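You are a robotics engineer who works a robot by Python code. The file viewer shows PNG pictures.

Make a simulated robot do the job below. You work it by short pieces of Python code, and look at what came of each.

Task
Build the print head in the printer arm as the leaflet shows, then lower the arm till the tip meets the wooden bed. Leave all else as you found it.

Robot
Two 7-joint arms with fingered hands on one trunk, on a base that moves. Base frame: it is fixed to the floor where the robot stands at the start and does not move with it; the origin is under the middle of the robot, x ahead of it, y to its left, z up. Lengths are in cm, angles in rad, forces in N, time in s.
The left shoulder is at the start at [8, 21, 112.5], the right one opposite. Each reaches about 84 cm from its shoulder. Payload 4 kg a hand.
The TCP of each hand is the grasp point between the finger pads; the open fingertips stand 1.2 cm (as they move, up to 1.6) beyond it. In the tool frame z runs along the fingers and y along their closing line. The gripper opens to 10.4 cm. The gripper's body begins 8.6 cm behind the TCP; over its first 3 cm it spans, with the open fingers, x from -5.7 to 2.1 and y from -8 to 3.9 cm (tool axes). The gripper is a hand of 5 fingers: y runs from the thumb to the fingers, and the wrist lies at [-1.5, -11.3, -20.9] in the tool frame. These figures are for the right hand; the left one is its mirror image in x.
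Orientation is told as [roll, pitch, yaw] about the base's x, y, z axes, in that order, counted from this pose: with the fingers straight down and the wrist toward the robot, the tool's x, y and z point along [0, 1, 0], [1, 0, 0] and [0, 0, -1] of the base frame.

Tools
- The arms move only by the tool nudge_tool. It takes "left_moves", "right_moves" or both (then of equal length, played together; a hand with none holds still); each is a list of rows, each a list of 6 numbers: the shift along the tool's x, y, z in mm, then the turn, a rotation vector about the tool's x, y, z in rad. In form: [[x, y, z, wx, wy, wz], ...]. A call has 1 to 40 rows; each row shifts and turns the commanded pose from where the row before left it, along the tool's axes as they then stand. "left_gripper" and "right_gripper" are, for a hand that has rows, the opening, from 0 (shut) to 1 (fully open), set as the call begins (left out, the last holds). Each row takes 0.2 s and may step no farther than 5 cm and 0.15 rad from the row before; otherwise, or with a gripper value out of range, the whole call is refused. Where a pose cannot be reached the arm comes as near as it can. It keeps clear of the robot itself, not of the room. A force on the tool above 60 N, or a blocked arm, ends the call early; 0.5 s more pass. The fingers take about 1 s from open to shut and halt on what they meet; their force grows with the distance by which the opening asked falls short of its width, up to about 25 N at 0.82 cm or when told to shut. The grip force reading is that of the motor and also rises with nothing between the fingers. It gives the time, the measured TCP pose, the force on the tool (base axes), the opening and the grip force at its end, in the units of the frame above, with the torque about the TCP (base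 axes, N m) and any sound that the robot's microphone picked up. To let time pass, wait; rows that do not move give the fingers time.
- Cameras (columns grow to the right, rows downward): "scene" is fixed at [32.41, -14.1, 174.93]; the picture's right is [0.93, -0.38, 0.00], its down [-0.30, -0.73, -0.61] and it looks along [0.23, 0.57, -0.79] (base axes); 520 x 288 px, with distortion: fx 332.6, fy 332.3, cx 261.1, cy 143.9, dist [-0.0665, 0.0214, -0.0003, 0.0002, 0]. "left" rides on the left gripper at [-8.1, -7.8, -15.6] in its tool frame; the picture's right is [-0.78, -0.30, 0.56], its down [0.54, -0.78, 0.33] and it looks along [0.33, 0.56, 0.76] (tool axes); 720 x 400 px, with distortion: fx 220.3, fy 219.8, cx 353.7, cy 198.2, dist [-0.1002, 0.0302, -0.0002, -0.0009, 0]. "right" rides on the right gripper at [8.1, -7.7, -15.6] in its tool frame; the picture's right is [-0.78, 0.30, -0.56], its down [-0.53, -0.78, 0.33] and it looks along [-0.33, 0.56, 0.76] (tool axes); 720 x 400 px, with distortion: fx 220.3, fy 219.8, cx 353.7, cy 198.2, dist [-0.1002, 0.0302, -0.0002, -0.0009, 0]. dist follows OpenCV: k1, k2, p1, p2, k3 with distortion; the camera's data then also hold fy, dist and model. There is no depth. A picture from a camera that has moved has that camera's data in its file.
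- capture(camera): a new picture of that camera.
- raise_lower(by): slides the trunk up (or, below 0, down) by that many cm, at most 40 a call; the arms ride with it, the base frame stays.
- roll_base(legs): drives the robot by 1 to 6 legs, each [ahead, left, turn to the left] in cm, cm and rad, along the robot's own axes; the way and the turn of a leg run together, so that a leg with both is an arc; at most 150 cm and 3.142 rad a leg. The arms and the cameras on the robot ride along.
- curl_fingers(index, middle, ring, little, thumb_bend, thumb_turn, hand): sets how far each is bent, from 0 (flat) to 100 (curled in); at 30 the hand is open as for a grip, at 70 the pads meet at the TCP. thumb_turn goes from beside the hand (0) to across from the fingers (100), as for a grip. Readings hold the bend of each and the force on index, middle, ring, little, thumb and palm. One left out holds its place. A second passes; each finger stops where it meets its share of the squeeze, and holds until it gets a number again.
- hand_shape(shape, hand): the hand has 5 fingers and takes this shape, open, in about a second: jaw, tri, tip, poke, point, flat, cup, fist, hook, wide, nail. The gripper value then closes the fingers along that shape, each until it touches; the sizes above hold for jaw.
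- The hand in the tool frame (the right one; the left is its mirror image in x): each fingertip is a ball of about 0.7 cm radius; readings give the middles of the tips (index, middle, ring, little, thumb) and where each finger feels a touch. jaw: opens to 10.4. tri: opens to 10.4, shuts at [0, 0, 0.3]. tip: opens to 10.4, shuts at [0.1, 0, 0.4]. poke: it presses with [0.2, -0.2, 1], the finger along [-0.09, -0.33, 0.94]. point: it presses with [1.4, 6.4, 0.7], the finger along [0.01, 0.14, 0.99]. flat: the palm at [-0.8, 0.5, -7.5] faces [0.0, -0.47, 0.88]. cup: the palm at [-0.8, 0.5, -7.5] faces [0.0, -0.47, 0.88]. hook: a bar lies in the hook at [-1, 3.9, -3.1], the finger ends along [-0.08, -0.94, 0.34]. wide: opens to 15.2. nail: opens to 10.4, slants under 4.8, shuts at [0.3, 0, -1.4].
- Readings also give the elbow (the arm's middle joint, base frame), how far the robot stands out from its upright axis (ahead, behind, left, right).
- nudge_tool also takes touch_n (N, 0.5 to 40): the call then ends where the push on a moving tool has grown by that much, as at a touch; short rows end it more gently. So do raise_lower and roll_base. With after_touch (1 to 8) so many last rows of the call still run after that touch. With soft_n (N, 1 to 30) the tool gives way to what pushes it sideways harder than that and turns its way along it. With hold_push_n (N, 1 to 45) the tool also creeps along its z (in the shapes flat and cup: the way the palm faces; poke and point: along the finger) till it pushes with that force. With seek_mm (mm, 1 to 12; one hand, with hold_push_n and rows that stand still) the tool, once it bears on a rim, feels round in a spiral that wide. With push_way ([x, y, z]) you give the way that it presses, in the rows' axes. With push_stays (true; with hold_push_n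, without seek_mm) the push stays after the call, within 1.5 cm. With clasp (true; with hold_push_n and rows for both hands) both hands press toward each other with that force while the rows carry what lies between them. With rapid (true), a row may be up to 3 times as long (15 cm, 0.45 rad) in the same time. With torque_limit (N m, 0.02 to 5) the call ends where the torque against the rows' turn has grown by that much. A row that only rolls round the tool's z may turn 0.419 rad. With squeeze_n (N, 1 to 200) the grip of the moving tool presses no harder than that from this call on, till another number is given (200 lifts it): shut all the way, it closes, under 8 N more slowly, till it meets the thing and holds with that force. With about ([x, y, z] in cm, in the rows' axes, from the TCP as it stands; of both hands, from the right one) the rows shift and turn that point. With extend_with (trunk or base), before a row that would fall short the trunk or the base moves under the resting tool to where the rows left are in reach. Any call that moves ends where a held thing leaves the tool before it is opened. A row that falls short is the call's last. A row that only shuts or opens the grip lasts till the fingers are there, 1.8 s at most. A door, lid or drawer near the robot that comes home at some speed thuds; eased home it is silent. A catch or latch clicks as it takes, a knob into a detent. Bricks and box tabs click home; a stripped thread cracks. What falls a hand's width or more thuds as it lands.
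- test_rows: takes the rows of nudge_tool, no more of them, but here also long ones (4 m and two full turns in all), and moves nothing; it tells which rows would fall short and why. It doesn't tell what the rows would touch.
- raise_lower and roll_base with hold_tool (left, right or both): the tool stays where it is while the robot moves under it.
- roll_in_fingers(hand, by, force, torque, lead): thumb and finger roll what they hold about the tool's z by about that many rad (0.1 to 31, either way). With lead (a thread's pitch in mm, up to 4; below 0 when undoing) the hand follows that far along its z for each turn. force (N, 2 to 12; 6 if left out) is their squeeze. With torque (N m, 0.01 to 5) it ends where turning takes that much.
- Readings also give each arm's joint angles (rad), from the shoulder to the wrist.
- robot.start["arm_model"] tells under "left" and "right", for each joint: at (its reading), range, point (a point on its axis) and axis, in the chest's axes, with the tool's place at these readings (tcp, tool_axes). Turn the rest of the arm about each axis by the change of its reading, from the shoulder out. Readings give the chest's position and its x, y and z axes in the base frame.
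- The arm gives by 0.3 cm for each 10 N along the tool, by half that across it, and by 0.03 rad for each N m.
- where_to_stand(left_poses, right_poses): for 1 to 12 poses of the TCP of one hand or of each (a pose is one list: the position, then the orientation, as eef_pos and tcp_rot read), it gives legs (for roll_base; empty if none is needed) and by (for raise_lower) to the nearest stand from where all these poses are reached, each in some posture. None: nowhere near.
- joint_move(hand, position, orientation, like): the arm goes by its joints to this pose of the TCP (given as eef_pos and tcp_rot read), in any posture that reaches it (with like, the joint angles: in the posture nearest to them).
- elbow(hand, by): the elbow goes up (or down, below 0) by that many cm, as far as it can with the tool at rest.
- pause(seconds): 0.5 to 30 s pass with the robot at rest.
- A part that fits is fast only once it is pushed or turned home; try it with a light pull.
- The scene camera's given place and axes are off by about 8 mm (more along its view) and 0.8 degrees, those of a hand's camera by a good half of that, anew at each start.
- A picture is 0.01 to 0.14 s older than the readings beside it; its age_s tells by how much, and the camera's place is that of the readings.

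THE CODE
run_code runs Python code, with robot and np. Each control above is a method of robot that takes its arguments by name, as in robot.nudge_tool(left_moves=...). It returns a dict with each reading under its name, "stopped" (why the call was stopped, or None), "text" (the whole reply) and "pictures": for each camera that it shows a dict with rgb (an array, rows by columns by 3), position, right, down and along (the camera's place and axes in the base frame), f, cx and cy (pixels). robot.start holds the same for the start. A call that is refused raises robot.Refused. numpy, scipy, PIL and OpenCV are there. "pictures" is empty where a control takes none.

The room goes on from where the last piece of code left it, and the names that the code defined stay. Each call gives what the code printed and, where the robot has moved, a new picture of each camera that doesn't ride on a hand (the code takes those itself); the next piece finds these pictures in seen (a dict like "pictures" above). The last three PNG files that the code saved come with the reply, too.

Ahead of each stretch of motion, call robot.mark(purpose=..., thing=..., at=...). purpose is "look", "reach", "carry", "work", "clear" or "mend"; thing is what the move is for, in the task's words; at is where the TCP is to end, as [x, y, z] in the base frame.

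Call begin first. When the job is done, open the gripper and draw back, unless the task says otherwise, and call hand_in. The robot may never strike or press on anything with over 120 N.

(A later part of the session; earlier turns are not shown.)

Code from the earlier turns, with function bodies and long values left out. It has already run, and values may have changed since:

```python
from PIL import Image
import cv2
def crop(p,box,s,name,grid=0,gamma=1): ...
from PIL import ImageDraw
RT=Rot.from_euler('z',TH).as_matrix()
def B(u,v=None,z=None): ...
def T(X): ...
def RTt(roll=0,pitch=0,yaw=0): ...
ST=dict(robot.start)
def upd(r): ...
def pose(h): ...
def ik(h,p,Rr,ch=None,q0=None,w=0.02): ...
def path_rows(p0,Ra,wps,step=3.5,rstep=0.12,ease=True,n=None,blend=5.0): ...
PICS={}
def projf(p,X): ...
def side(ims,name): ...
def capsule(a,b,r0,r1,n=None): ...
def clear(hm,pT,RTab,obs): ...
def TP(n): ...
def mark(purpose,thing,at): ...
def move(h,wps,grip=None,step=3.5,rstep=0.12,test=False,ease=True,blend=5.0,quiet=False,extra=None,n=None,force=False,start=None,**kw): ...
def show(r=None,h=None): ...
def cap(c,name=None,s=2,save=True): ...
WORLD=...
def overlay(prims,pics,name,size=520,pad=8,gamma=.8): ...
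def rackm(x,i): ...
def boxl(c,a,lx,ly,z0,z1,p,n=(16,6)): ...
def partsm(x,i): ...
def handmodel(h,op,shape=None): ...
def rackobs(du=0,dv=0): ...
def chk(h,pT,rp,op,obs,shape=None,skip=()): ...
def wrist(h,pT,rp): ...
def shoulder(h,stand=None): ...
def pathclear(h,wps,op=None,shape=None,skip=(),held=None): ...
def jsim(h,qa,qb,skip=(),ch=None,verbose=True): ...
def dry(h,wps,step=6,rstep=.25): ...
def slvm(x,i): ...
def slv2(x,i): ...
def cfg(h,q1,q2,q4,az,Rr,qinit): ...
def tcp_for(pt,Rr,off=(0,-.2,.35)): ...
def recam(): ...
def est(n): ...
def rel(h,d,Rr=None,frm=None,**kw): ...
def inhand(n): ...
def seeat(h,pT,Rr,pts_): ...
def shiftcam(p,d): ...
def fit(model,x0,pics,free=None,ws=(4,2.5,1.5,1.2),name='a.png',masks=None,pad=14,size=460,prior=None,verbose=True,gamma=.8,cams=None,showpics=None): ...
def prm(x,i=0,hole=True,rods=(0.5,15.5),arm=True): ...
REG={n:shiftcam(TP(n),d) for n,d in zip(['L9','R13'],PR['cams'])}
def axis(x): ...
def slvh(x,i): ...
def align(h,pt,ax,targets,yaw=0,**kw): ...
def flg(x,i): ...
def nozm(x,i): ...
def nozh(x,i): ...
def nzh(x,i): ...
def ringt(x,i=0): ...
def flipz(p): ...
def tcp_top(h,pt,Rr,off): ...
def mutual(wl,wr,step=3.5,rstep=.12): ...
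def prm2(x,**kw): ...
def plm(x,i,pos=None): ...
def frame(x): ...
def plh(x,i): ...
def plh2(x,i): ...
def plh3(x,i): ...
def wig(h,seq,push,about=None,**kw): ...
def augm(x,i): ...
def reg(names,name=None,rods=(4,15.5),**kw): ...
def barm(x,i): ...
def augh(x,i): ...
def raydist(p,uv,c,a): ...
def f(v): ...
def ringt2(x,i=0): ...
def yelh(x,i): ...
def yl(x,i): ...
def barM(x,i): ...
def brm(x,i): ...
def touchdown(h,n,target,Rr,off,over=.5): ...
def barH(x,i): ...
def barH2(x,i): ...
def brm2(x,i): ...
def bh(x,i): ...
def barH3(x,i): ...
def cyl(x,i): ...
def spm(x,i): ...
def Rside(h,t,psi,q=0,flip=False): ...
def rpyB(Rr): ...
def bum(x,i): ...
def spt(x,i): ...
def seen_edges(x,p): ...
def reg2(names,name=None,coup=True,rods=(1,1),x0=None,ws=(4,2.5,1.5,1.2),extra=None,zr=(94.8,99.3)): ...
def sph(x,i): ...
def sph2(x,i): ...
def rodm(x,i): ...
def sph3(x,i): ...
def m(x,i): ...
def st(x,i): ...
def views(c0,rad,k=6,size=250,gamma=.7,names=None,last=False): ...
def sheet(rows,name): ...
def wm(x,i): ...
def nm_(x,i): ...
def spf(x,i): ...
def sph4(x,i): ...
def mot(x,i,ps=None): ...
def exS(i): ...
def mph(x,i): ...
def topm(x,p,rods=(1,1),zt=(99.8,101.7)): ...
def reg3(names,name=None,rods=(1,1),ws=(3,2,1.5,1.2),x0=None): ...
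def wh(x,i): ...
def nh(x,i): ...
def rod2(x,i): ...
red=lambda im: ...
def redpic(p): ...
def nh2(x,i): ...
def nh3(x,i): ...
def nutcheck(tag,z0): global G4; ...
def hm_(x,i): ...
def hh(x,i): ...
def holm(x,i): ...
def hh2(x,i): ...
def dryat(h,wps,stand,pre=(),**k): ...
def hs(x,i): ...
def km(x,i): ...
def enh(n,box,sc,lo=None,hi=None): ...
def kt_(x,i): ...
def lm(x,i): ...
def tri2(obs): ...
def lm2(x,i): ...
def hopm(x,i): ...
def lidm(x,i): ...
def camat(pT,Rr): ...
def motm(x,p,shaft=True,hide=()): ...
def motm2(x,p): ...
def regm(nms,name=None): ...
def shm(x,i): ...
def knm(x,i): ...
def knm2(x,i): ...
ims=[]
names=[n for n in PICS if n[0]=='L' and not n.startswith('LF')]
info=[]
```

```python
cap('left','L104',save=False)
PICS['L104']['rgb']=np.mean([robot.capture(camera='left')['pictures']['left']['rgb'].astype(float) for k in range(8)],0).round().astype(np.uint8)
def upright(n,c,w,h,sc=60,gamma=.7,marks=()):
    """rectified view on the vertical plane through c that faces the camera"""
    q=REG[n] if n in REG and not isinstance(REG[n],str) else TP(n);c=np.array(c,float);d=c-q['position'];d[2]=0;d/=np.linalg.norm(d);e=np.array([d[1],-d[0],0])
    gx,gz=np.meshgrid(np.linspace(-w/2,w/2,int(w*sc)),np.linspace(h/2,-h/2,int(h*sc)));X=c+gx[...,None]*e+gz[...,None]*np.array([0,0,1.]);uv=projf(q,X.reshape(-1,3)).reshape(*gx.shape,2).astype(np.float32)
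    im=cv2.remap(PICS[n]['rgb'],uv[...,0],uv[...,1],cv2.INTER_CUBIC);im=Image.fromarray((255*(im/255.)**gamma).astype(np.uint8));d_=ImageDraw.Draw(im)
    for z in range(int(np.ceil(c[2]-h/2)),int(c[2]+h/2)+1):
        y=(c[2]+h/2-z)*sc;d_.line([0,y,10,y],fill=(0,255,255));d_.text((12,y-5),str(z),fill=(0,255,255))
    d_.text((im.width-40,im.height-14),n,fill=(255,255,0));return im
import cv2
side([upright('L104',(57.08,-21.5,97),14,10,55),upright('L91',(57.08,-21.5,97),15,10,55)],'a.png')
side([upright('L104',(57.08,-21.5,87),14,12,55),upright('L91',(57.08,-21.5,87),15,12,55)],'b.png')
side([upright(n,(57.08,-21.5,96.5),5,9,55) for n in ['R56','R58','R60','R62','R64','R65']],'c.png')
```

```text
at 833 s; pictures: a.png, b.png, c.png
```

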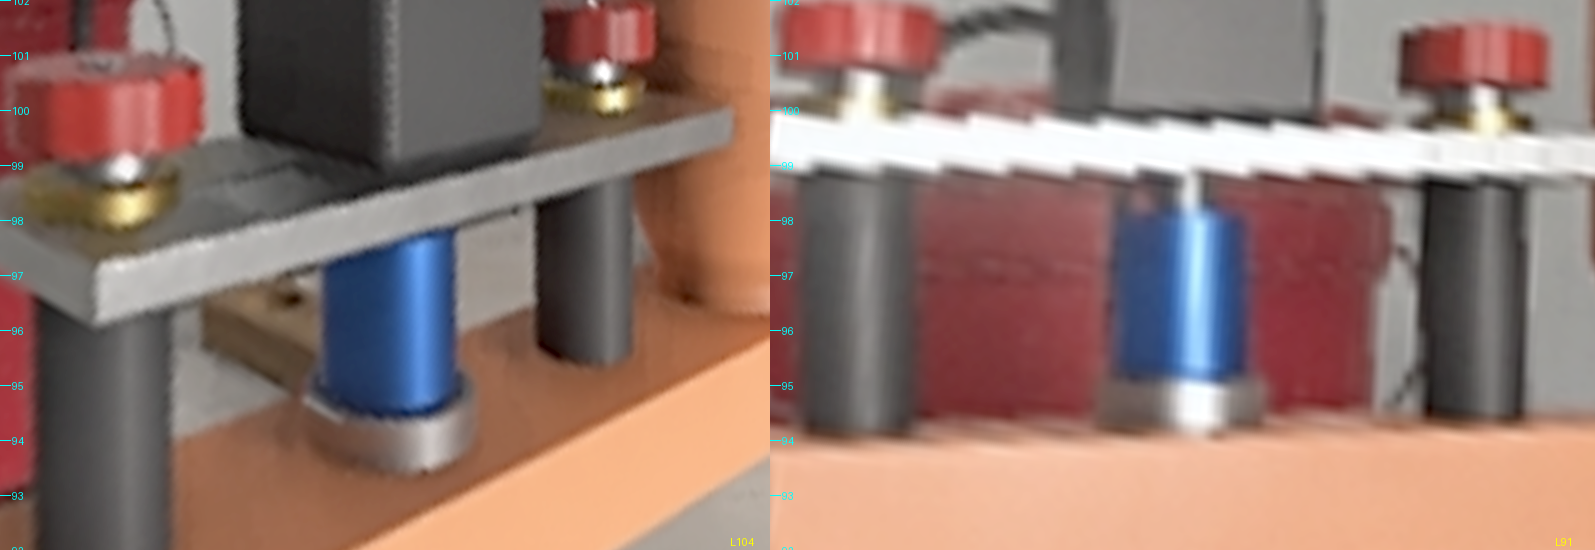

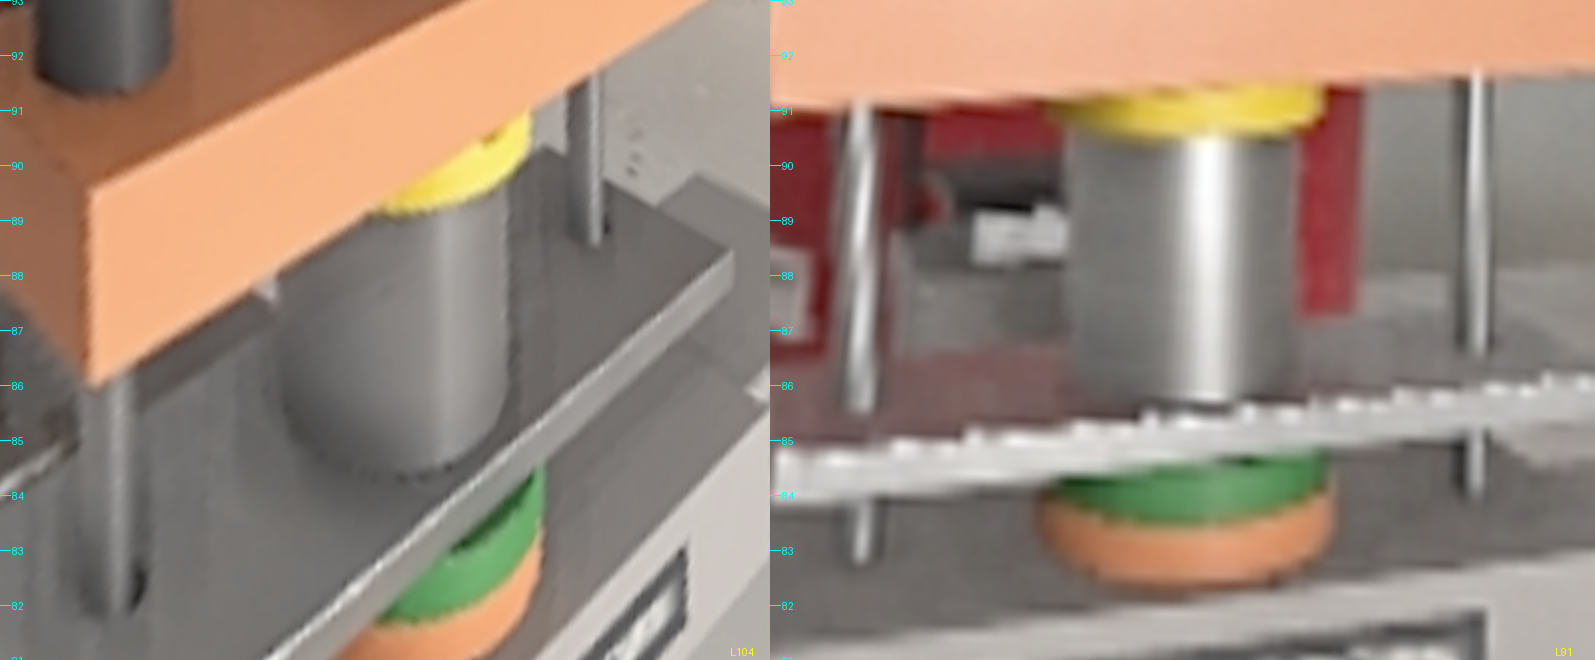

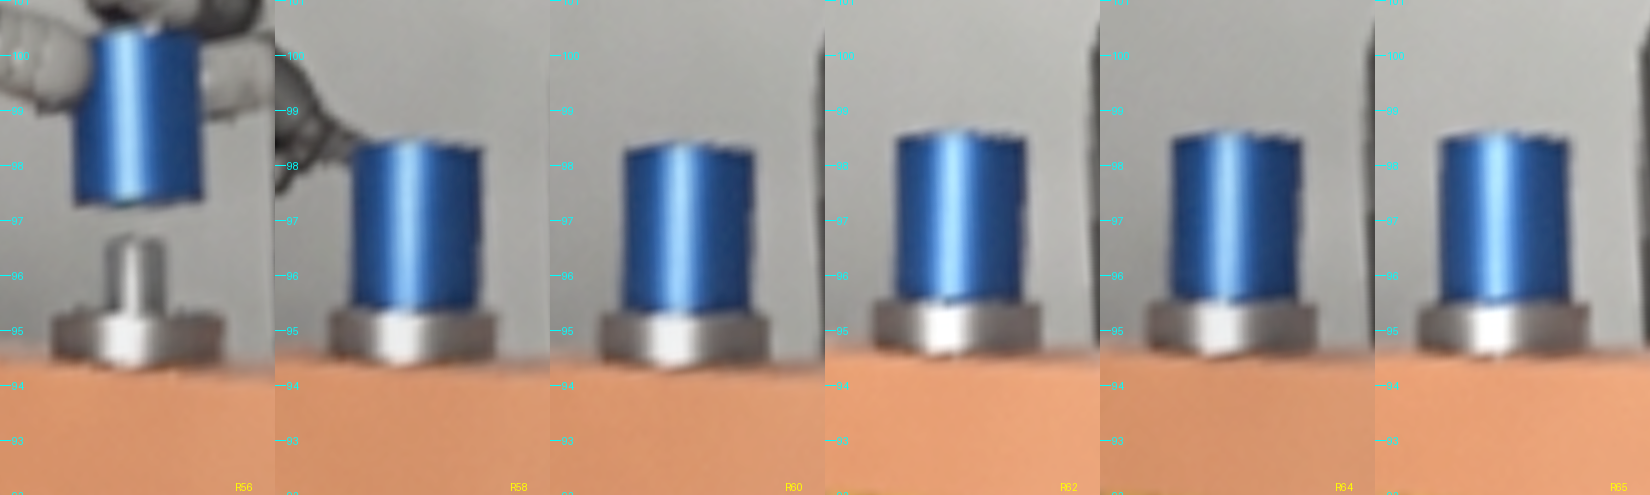

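```python
WORLD['wk']=('c',(57.08,-21.5),1.33,103.2,104.75)
mark('work','hopper lid',[57.1,-32.9,106.5])
Rp=RTt(0,0,.15);pp_=tcp_for((57.0,-32.86,105.4),Rp,(.05,-.12,1.2));print(pp_)
pn=T(pose('right')[0])
move('right',[(pn+[0,-1,1.8],Rp),(pp_+[0,1,1.8],Rp),(pp_+[0,0,.9],Rp)],step=2.5,blend=2)
cap('left','L105',save=False);cap('right','R137',save=False)
side([crop(PICS['L105'],(480,0,590,90),8,'/tmp/x.jpg',gamma=.7),crop(PICS['R137'],(300,195,390,285),8,'/tmp/x.jpg',gamma=.5)],'a.png')
```

```text
[ 57.13 -32.89 106.6 ]
right [ 57.06 -32.9  107.5 ] rpy [-0.004, -0.001, 0.149] F [-0.2  0.1 -0.2] open 0.45 ff [0.0, 0.0, 0.0, 0.0, 0.0, 0.0] q [0.51, 1.47, -0.81, 1.49, 1.08, -1.72, 0.34] elb [ 29. -50. 108.]
 t 834.9 base [ 5.92 -6.31] -0.252 chest z 112.32
   stops so far : 1
at 835 s; pictures: scene, a.png
```

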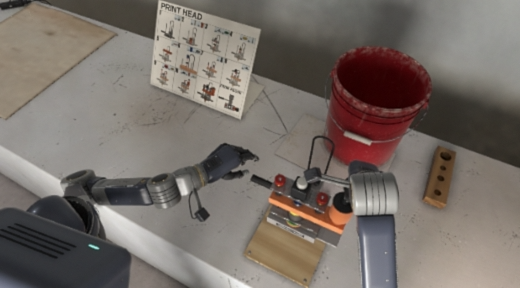

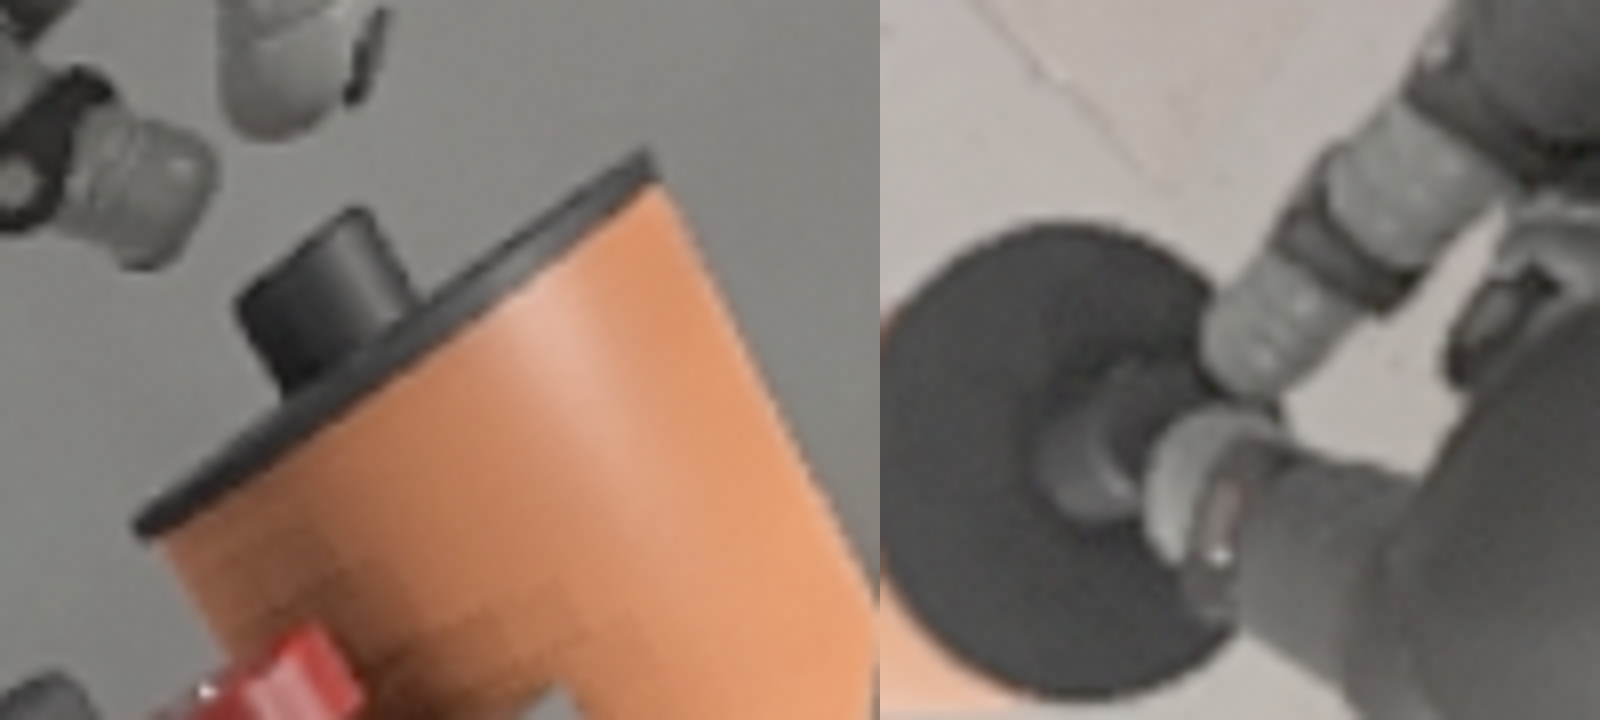

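```python
r=move('right',[((57.1,-32.89,106.05),Rp)],n=8,touch_n=7,ease=False)
print(ST['right_fingertips'])
cap('left','L106',save=False)
side([crop(PICS['L105'],(470,10,620,140),5.5,'/tmp/x.jpg',gamma=.7),crop(PICS['L106'],(470,10,620,140),5.5,'/tmp/x.jpg',gamma=.7)],'a.png')
g0=cv2.cvtColor(PICS['L105']['rgb'],cv2.COLOR_RGB2GRAY).astype(np.float32);g1=cv2.cvtColor(PICS['L106']['rgb'],cv2.COLOR_RGB2GRAY).astype(np.float32)
def shift(g0,g1,box):
    W=np.eye(2,3,dtype=np.float32);a,b,c,d=box;m=np.zeros(g0.shape,np.uint8);m[b:d,a:c]=1
    _,W=cv2.findTransformECC(g0,g1,W,cv2.MOTION_TRANSLATION,(3,60,1e-5),m,3);return W[:,2].round(2)
for nm,box in dict(lid=(535,12,575,45),hopper=(575,60,600,115),bar=(470,200,520,260),motor=(430,105,470,150),bed=(475,335,520,385)).items(): print(nm,shift(g0,g1,box))
```

```text
STOPPED: stopped in row 8 (right hand): the force on the tool changed by as much as was asked; the commanded pose now lies on the row's line, as far along as the tool got
right [ 57.15 -32.82 106.51] rpy [-0.004, 0.0, 0.155] F [-1.1  0.8  3.2] open 0.27 ff [0.2, 0.1, 0.0, 0.1, 3.0, 0.0] q [0.52, 1.44, -0.82, 1.5, 1.07, -1.7, 0.32] elb [ 29. -50. 107.]
 t 837.5 base [ 5.92 -6.31] -0.252 chest z 112.17
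   right_touch : [None, None, None, None, [0.08, -0.9, 1.06]]
   stops so far : 1
   stopped in row 8 (right hand) : the force on the tool changed by as much as was asked; the commanded pose now lies on the row's line, as far along as the tool got
[[0.06, 0.92, 0.39], [-0.87, -0.49, -4.69], [-2.4, -0.7, -5.65], [-3.63, -0.9, -6.18], [-0.04, -0.86, 0.22]]
lid [0.13 0.13]
hopper [0.05 0.07]
bar [ 0.02 -0.15]
motor [0.18 0.16]
bed [ 0.01 -0.12]
at 837 s; pictures: scene, a.png
```

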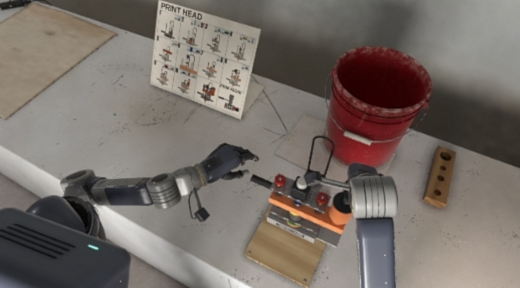

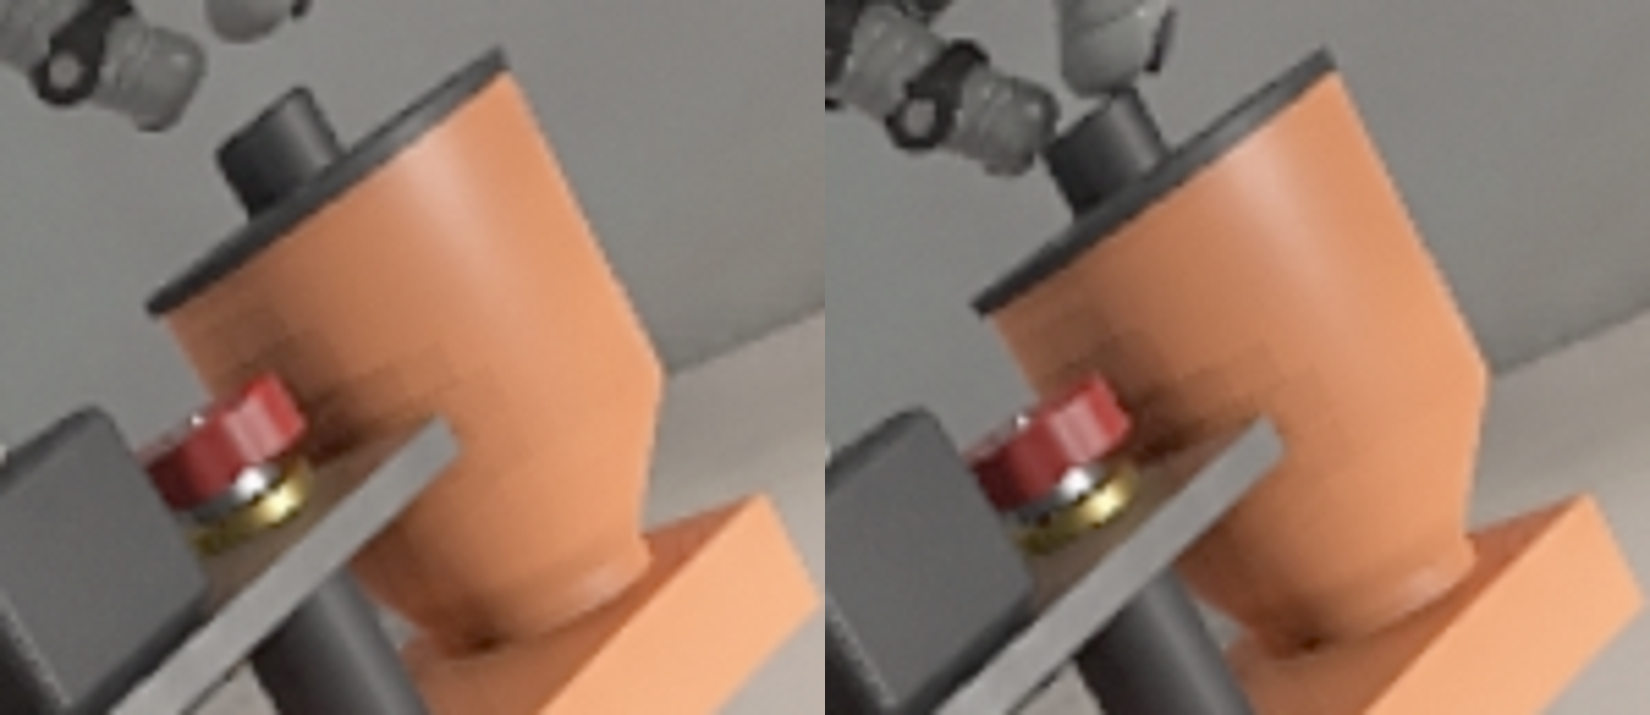

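```python
ims,n=views((68,-20,80),12,k=8,size=400,gamma=.6);sheet([ims[:4],ims[4:]],'a.png');print(n)
ims,n=views((64.6,-8,82),7,k=4,size=400,gamma=.6);sheet([ims],'b.png');print(n)
```

```text
['R14', 'L39', 'R38', 'L37', 'R112', 'L98', 'R46', 'R20']
['R14', 'L39', 'R38', 'R112']
at 837 s; pictures: a.png, b.png
```

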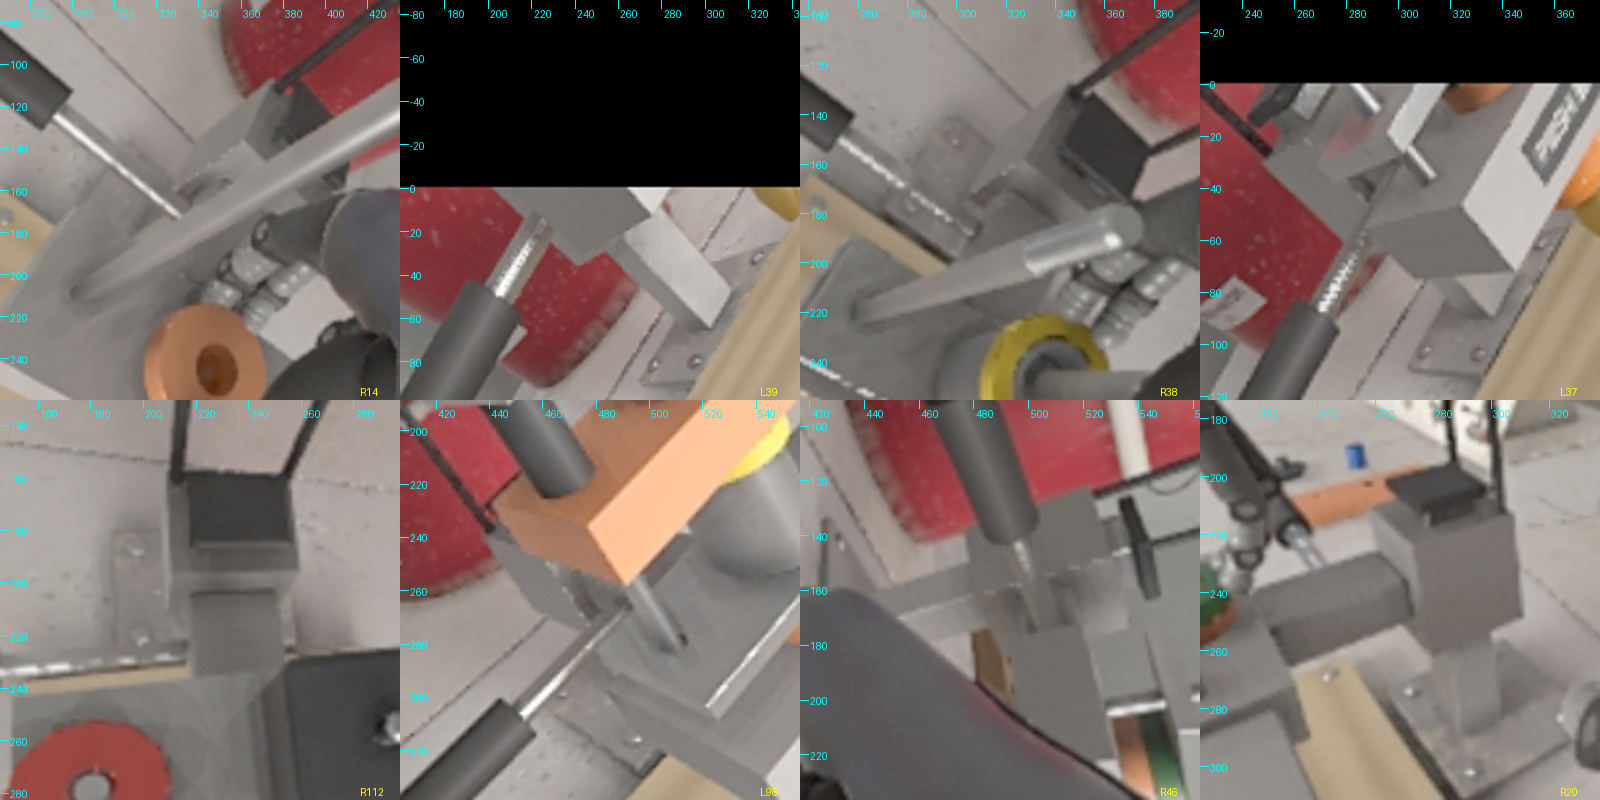

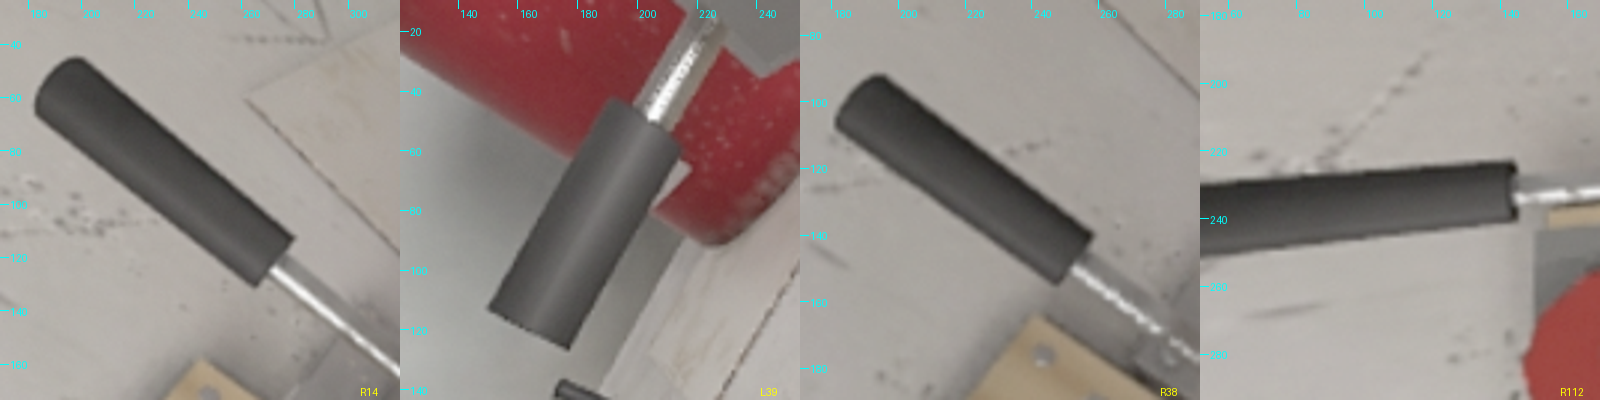

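```python
pn=T(pose('right')[0]);Rv2=RTt(0,-.7,.5);pv2=np.array([47,-48.5,82.5])
w=[(pn+[0,0,2.5],None),((52,-45,107),RTt(0,-.25,.3)),(pv2,Rv2)]
pathclear('right',w,op=5);print(dry('right',w))
q,e,el,wr=ik('right',B(*pv2),Rv2);print(q.round(2),e,el.round(0),wr.round(0))
mark('clear','hopper lid',pv2)
rel('right',[[0,0,1.6]],n=1)
move('right',w,grip=.7,step=4,rstep=.12)
mark('reach','handle bar of the printer arm',[67,-8,76.5])
r=upd(robot.hand_shape(shape='flat',hand='left'));show(r,'left');print(ST['left_fingertips'])
cap('right','R138',s=1.5);cap('left','L107',s=1.5)
```

```text
clearance (cm, at share of path): {'hk': (2.3, 0.02)}
(7, 'every row is in reach')
[ 1.06  0.37 -0.4   1.42  1.46 -1.46 -1.35] 6.301970913774308e-05 [ 10. -38.  84.] [ 28. -60.  91.]
right [ 57.38 -32.84 107.93] rpy [-0.004, 0.0, 0.155] F [ 0.3  0.  -0.3] open 0.38 ff [0.1, 0.1, 0.1, 0.0, 0.0, 0.0] q [0.5, 1.48, -0.79, 1.48, 1.09, -1.72, 0.32] elb [ 30. -50. 108.]
 t 838.1 base [ 5.92 -6.31] -0.252 chest z 112.17
   stops so far : 1
right [ 46.96 -48.46  82.49] rpy [0.005, -0.697, 0.497] F [-0.2  0.1  0.4] open 7.38 ff [0.0, 0.0, 0.1, 0.0, 0.0, 0.0] q [1.2, 0.4, -0.59, 1.42, 1.53, -1.41, -1.34] elb [  8. -38.  84.]
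 t 840.9 base [ 5.92 -6.31] -0.252 chest z 112.2
   stops so far : 1
left [58.18 -6.45 99.62] rpy [-0.004, -0.792, -0.505] F [0.  0.5 1.3] open 9.6 ff [0.1, 0.1, 0.1, 0.0, 0.0, 0.0] q [1.18, 0.95, -1.62, 2.28, -0.02, -0.9, 0.98] elb [32. 33. 95.]
 t 841.8 base [ 5.92 -6.31] -0.252 chest z 112.2
   stops so far : 1
[[-1.08, 9.28, -2.12], [1.09, 10.48, -1.64], [3.21, 9.03, -1.64], [5.61, 6.89, -3.01], [-4.51, 5.4, -4.56]]
at 842 s; pictures: scene, R138.png, L107.png
```

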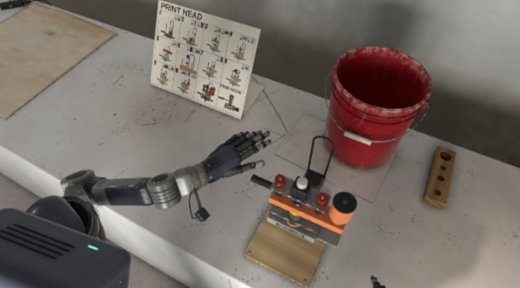

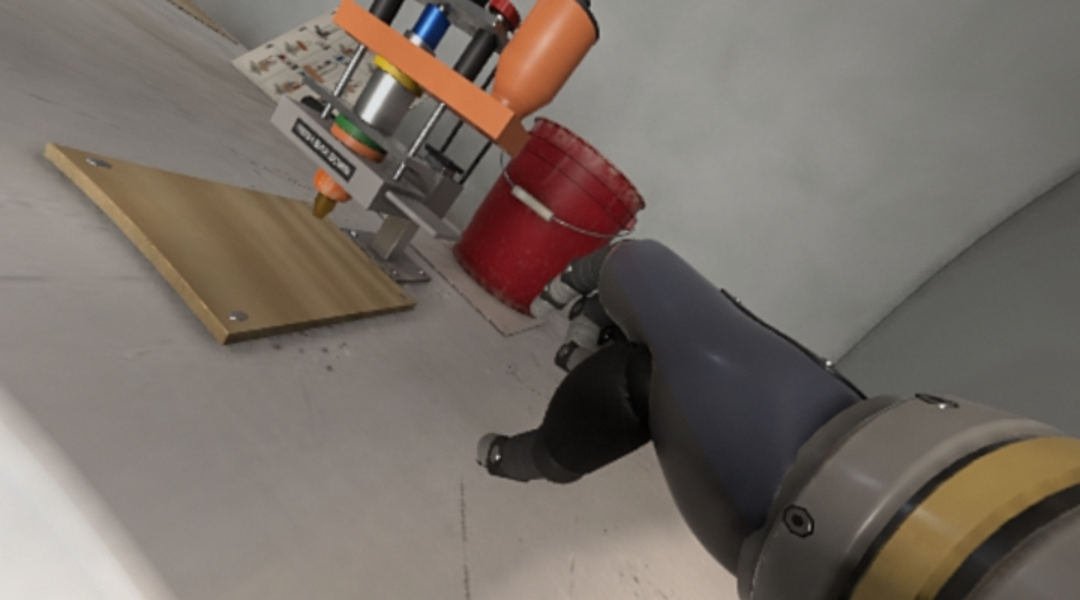

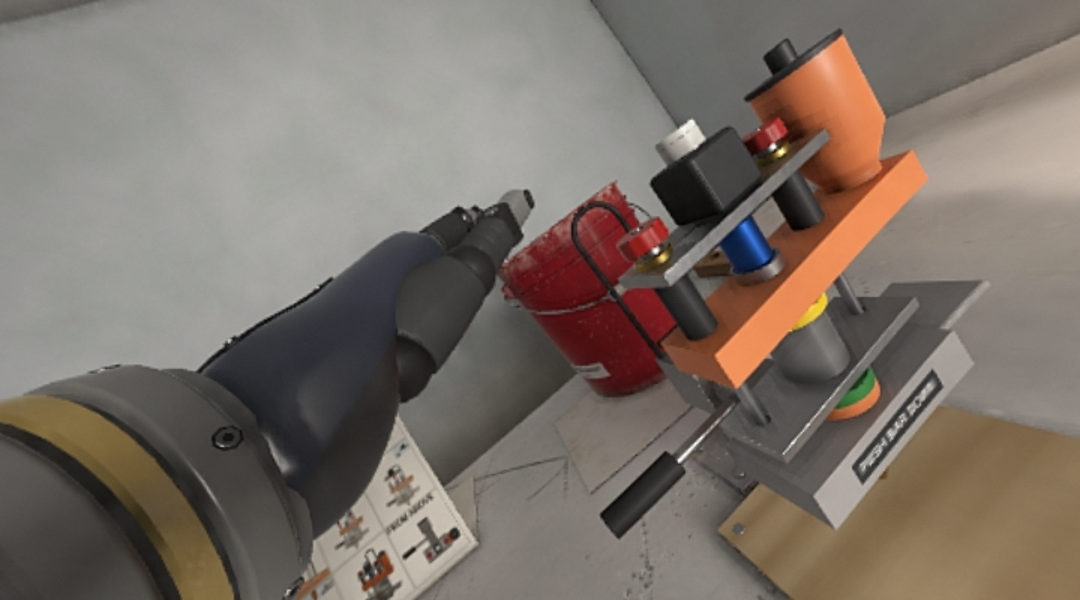

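```python
def hdm(x,i):
    a_=np.array([x['u'],x['v0'],x['z']]);b_=np.array([x['u'],x['v1'],x['z']]);return [('side',a_,b_,x['r']),('circ',a_,x['r'],'far',np.array([0,1.,0]))]
HD=fit(hdm,dict(u=64.6,v0=-3,v1=-10.5,z=82,r=1.1),['L107','R14','L39','R132'],free=['u','v0','z','r'],name='a.png',size=400,cams=(.1,.003),ws=(4,3,2,1.5))
tp=np.array(ST['left_fingertips']);out=[]
for t,m in zip(tp[:4],[(-.8,3,-7.3),(1,3,-7.3),(2.8,2.4,-7.5),(4.5,2.1,-8)]): out+=[np.r_[s,0] for s in capsule(m,t,1.2,.8,8)]
out+=[np.r_[s,0] for s in capsule((-.2,-2.6,-8.5),(-2.6,0,-7.6),2.0,1.7)+capsule((-2.6,0,-7.6),tp[4],1.3,.8,8)]
hm0=handmodel('left',5,'jaw');FL=np.r_[np.array(out),hm0[-37:]]
Rf=RTt(0,-.49,-.5);PALM=(.8,.5,-7.5)
pf=lambda c:tcp_for(c,Rf,PALM)
w=[(pf((59.5,-2,97)),Rf),(pf((64.4,-5.3,88)),Rf),(pf((64.6,-5.5,85)),Rf)]
def pc(h,wps,hm,world):
    _,ps=path_rows(*pose(h),[(B(a[0]),a[1]) for a in wps],1.0,.04,False,blend=5);best={}
    for i,(p_,Rr) in enumerate(ps):
        for k,v in clear(hm,T(p_),RT.T@Rr,world).items():
            if v<best.get(k,(5,))[0]: best[k]=(round(v,1),round((i+1)/len(ps),2))
    print(best)
pc('left',w,FL,WORLD);pc('left',w+[(pf((64.6,-5.5,78.5)),Rf)],FL,{k:WORLD[k] for k in('table','bed','block','bucket')})
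print(dry('left',w+[(pf((64.6,-5.5,78)),Rf)]))
for z in (85,78.5):
    q,e,el,wr=ik('left',B(*pf((64.6,-5.5,z))),Rf);print(pf((64.6,-5.5,z)).round(1),q.round(2),round(e,2),el.round(0),wr.round(0))
side([upright('R138',(57.1,-21.45,76),10,12,55),upright('L91',(57.1,-21.45,76),10,12,55)],'b.png')
```

```text
u 64.49±0.11, v0 -2.92±0.06, z 81.96±0.10, r 1.16±0.01 | med 0.16 px
  cam offsets [[0.03, 0.03, 0.03, 0.83, -1.18, 0.46], [-0.08, 0.08, 0.01, 1.34, 1.14, 1.59], [0.04, 0.04, -0.02, 0.19, 0.32, 0.89], [0.01, -0.15, -0.02, -5.84, -0.12, -2.01]]
{'nutL': (3.6, 0.16), 'rodL': (4.6, 0.16), 'mp': (3.4, 0.28), 'bar': (4.3, 0.52), 'lever': (0.3, 1.0), 'block': (4.6, 1.0), 'plate': (4.8, 0.96), 'arm': (4.3, 1.0)}
{'block': (4.6, 1.0)}
(6, 'every row is in reach')
[66.9 -7.7 78.1] [ 0.99  0.84 -1.72  1.61 -0.03 -0.57  0.98] 0.0 [34. 29. 92.] [50.  3. 91.]
[66.9 -7.7 71.6] [ 1.    0.67 -1.71  1.44 -0.21 -0.41  1.  ] 0.0 [32. 26. 89.] [50.  3. 85.]
at 842 s; pictures: scene, a.png, b.png
```

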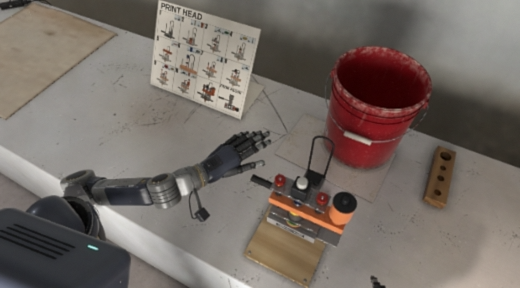

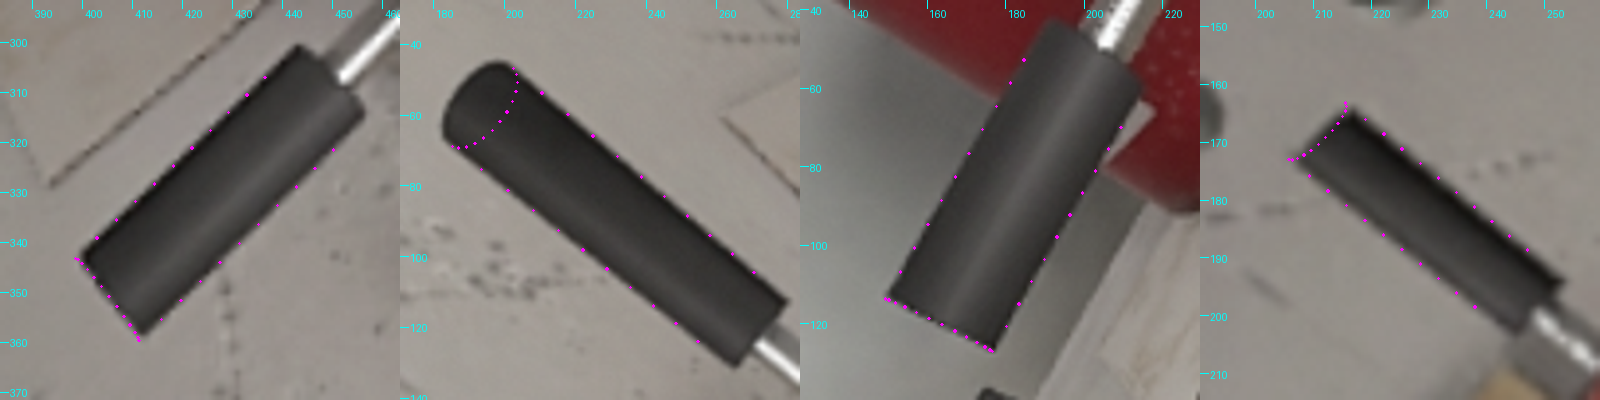

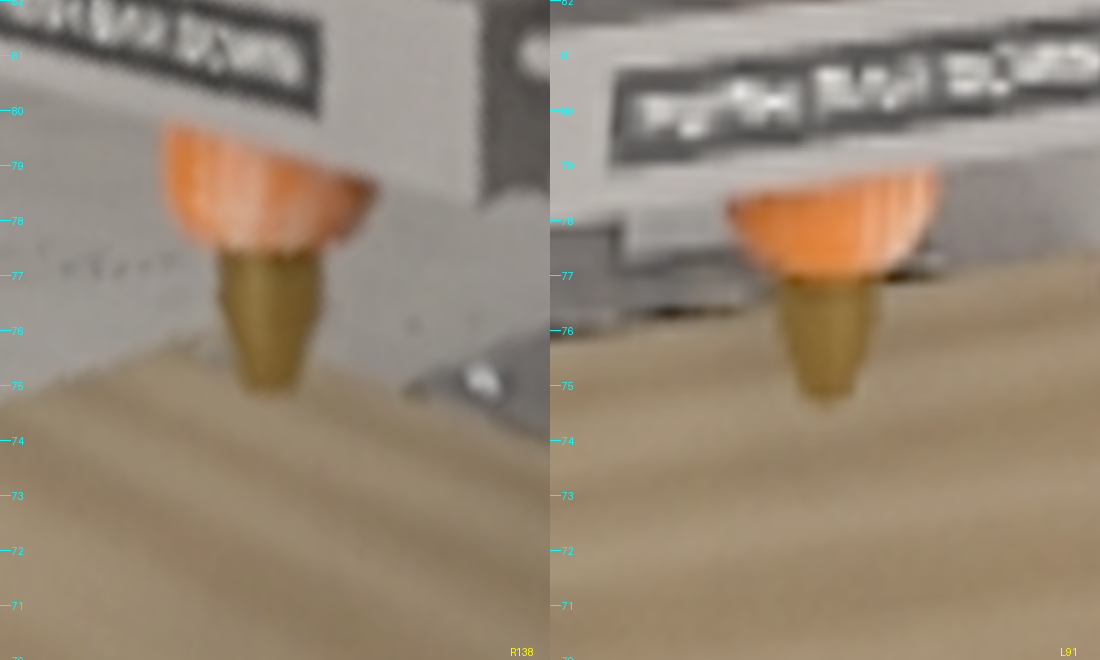

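```python
mark('reach','handle bar of the printer arm',pf((64.5,-5.6,83.5)))
move('left',[(pf((59.5,-2,97)),Rf),(pf((64.3,-5.3,88.5)),Rf),(pf((64.5,-5.6,86)),Rf)],step=3.5)
r=move('left',[(pf((64.5,-5.6,82.6)),Rf)],step=.4,touch_n=4,ease=False)
zc=T(pose('left')[0])[2];print('palm z',zc+6.84,r.get('left_touch'),ST['left_moment'])
cap('right','R139',s=1.5);cap('left','L108',s=1.5)
```

```text
left [66.97 -7.75 79.33] rpy [0.003, -0.491, -0.496] F [ 0.6  0.2 -0.8] open 9.6 ff [0.0, 0.1, 0.0, 0.0, 0.0, 0.0] q [0.99, 0.85, -1.7, 1.65, -0.0, -0.61, 0.96] elb [35. 29. 93.]
 t 844.7 base [ 5.92 -6.31] -0.252 chest z 112.15
   stops so far : 1
STOPPED: stopped in row 8 (left hand): the force on the tool changed by as much as was asked; the commanded pose now lies on the row's line, as far along as the tool got
left [66.9  -7.78 77.04] rpy [-0.002, -0.491, -0.497] F [-0.  -0.4  1.7] open 9.6 ff [0.0, 0.0, 0.0, 0.0, 2.3, 0.1] q [1.0, 0.78, -1.71, 1.6, -0.06, -0.55, 0.96] elb [33. 28. 91.]
 t 846.8 base [ 5.92 -6.31] -0.252 chest z 112.15
   left_touch : [None, None, None, None, [-2.76, 2.06, -6.1]]
   stops so far : 1
   stopped in row 8 (left hand) : the force on the tool changed by as much as was asked; the commanded pose now lies on the row's line, as far along as the tool got
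palm z 83.88000000000001 [None, None, None, None, [-2.76, 2.06, -6.1]] [-0.04, 0.02, -0.01]
at 847 s; pictures: scene, R139.png, L108.png
```

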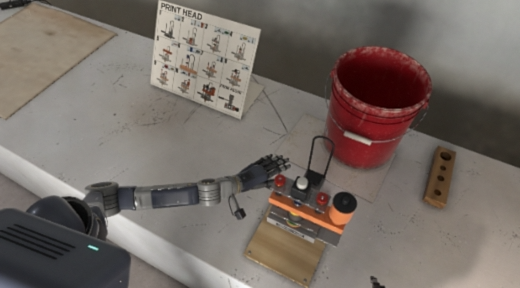

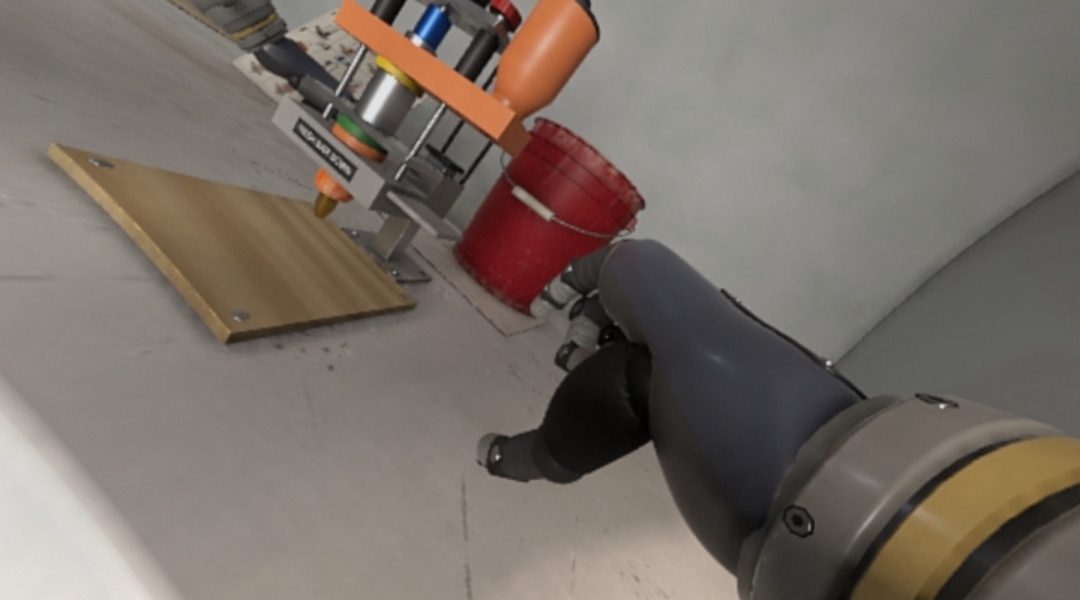

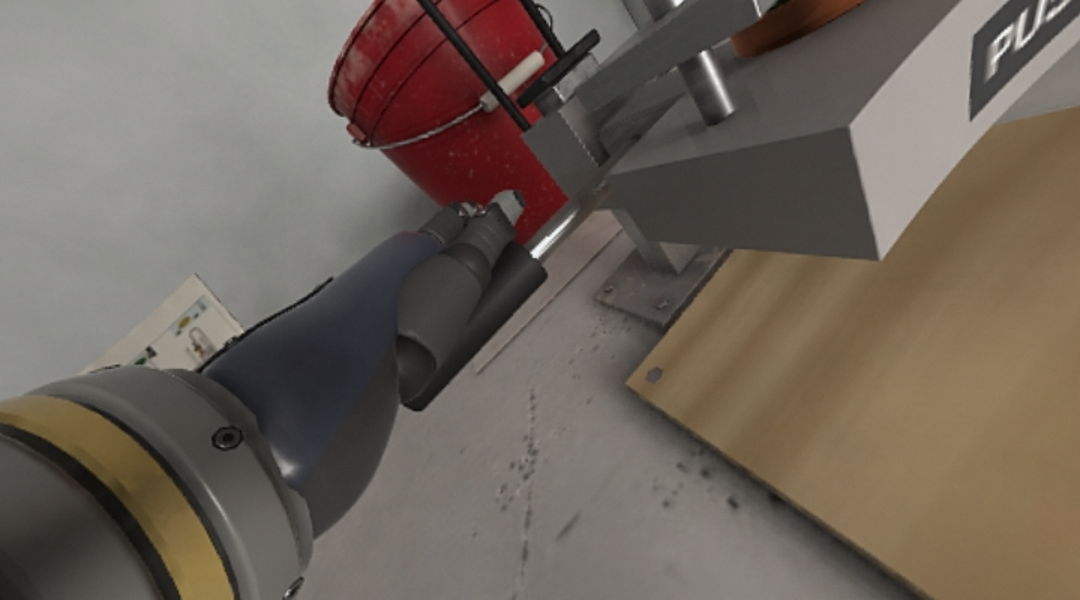

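```python
mark('work','printer arm',[66.9,-7.8,72])
r=rel('left',[[0,0,-3.0]],step=.3,touch_n=35,ease=False);print(r.get('left_touch'),ST['left_moment'])
cap('right','R140',save=False);cap('left','L109',s=1.5)
side([upright('R139',(57.1,-21.45,76),10,12,55),upright('R140',(57.1,-21.45,76),10,12,55)],'a.png')
```

```text
left [66.75 -7.7  75.16] rpy [-0.029, -0.489, -0.483] F [ 3.7  1.4 21.9] open 9.6 ff [0.0, 0.0, 0.1, 0.1, 21.7, 0.0] q [1.01, 0.74, -1.71, 1.54, -0.09, -0.49, 0.96] elb [32. 28. 91.]
 t 849.3 base [ 5.92 -6.31] -0.252 chest z 112.21
   left_touch : [None, None, None, None, [-3.03, 2.08, -6.07]]
   stops so far : 1
[None, None, None, None, [-3.03, 2.08, -6.07]] [-0.82, 0.21, 0.06]
at 849 s; pictures: scene, L109.png, a.png
```

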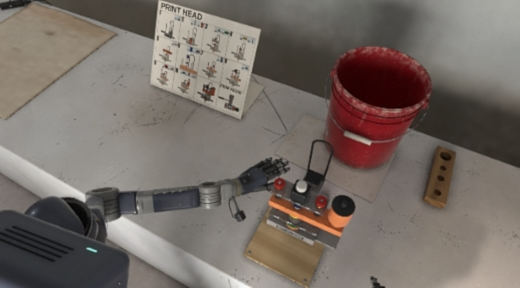

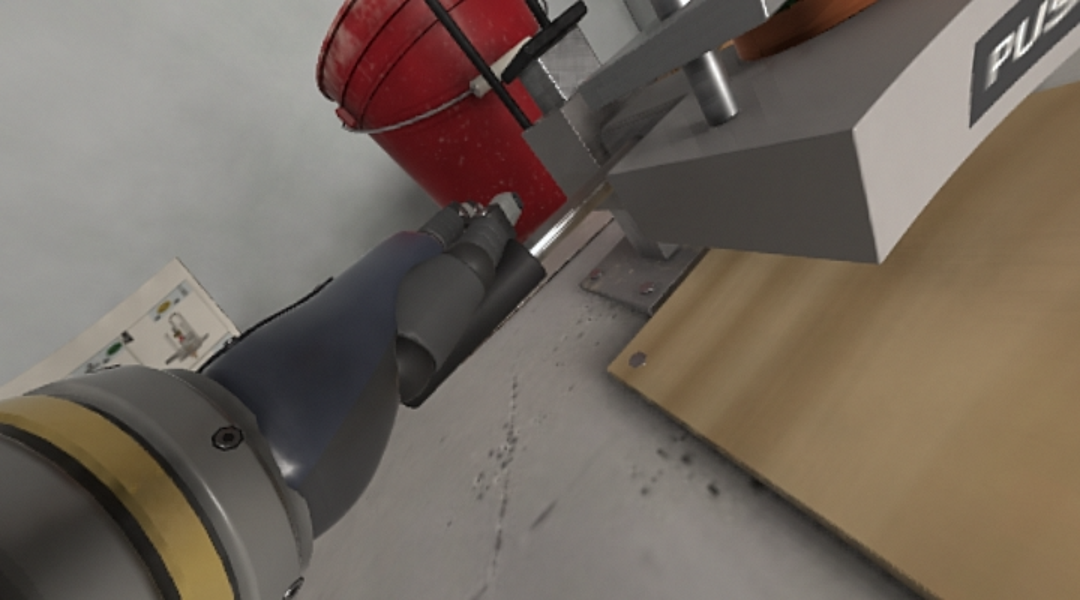

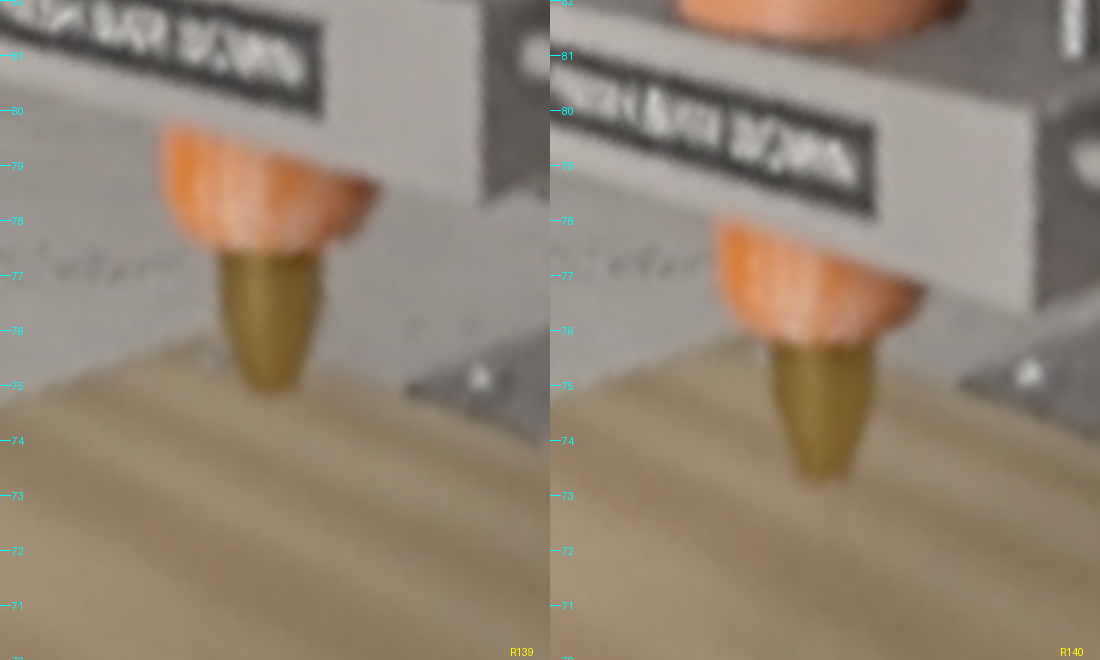

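```python
r=rel('left',[[0,0,-1.9]],step=.24,touch_n=9,ease=False);print(r.get('left_touch'),ST['left_moment'])
cap('right','R141',save=False)
side([upright('R140',(57.1,-21.45,74.5),10,10,65),upright('R141',(57.1,-21.45,74.5),10,10,65)],'a.png')
```

```text
left [66.76 -7.76 73.44] rpy [-0.031, -0.489, -0.485] F [ 2.6 -0.5 22.5] open 9.6 ff [0.1, 0.0, 0.0, 0.0, 22.2, 0.0] q [1.01, 0.69, -1.71, 1.49, -0.13, -0.44, 0.96] elb [32. 27. 89.]
 t 851.2 base [ 5.92 -6.31] -0.252 chest z 112.21
   left_touch : [None, None, None, None, [-2.97, 2.03, -6.04]]
   stops so far : 1
[None, None, None, None, [-2.97, 2.03, -6.04]] [-0.72, 0.24, 0.08]
at 851 s; pictures: scene, a.png
```

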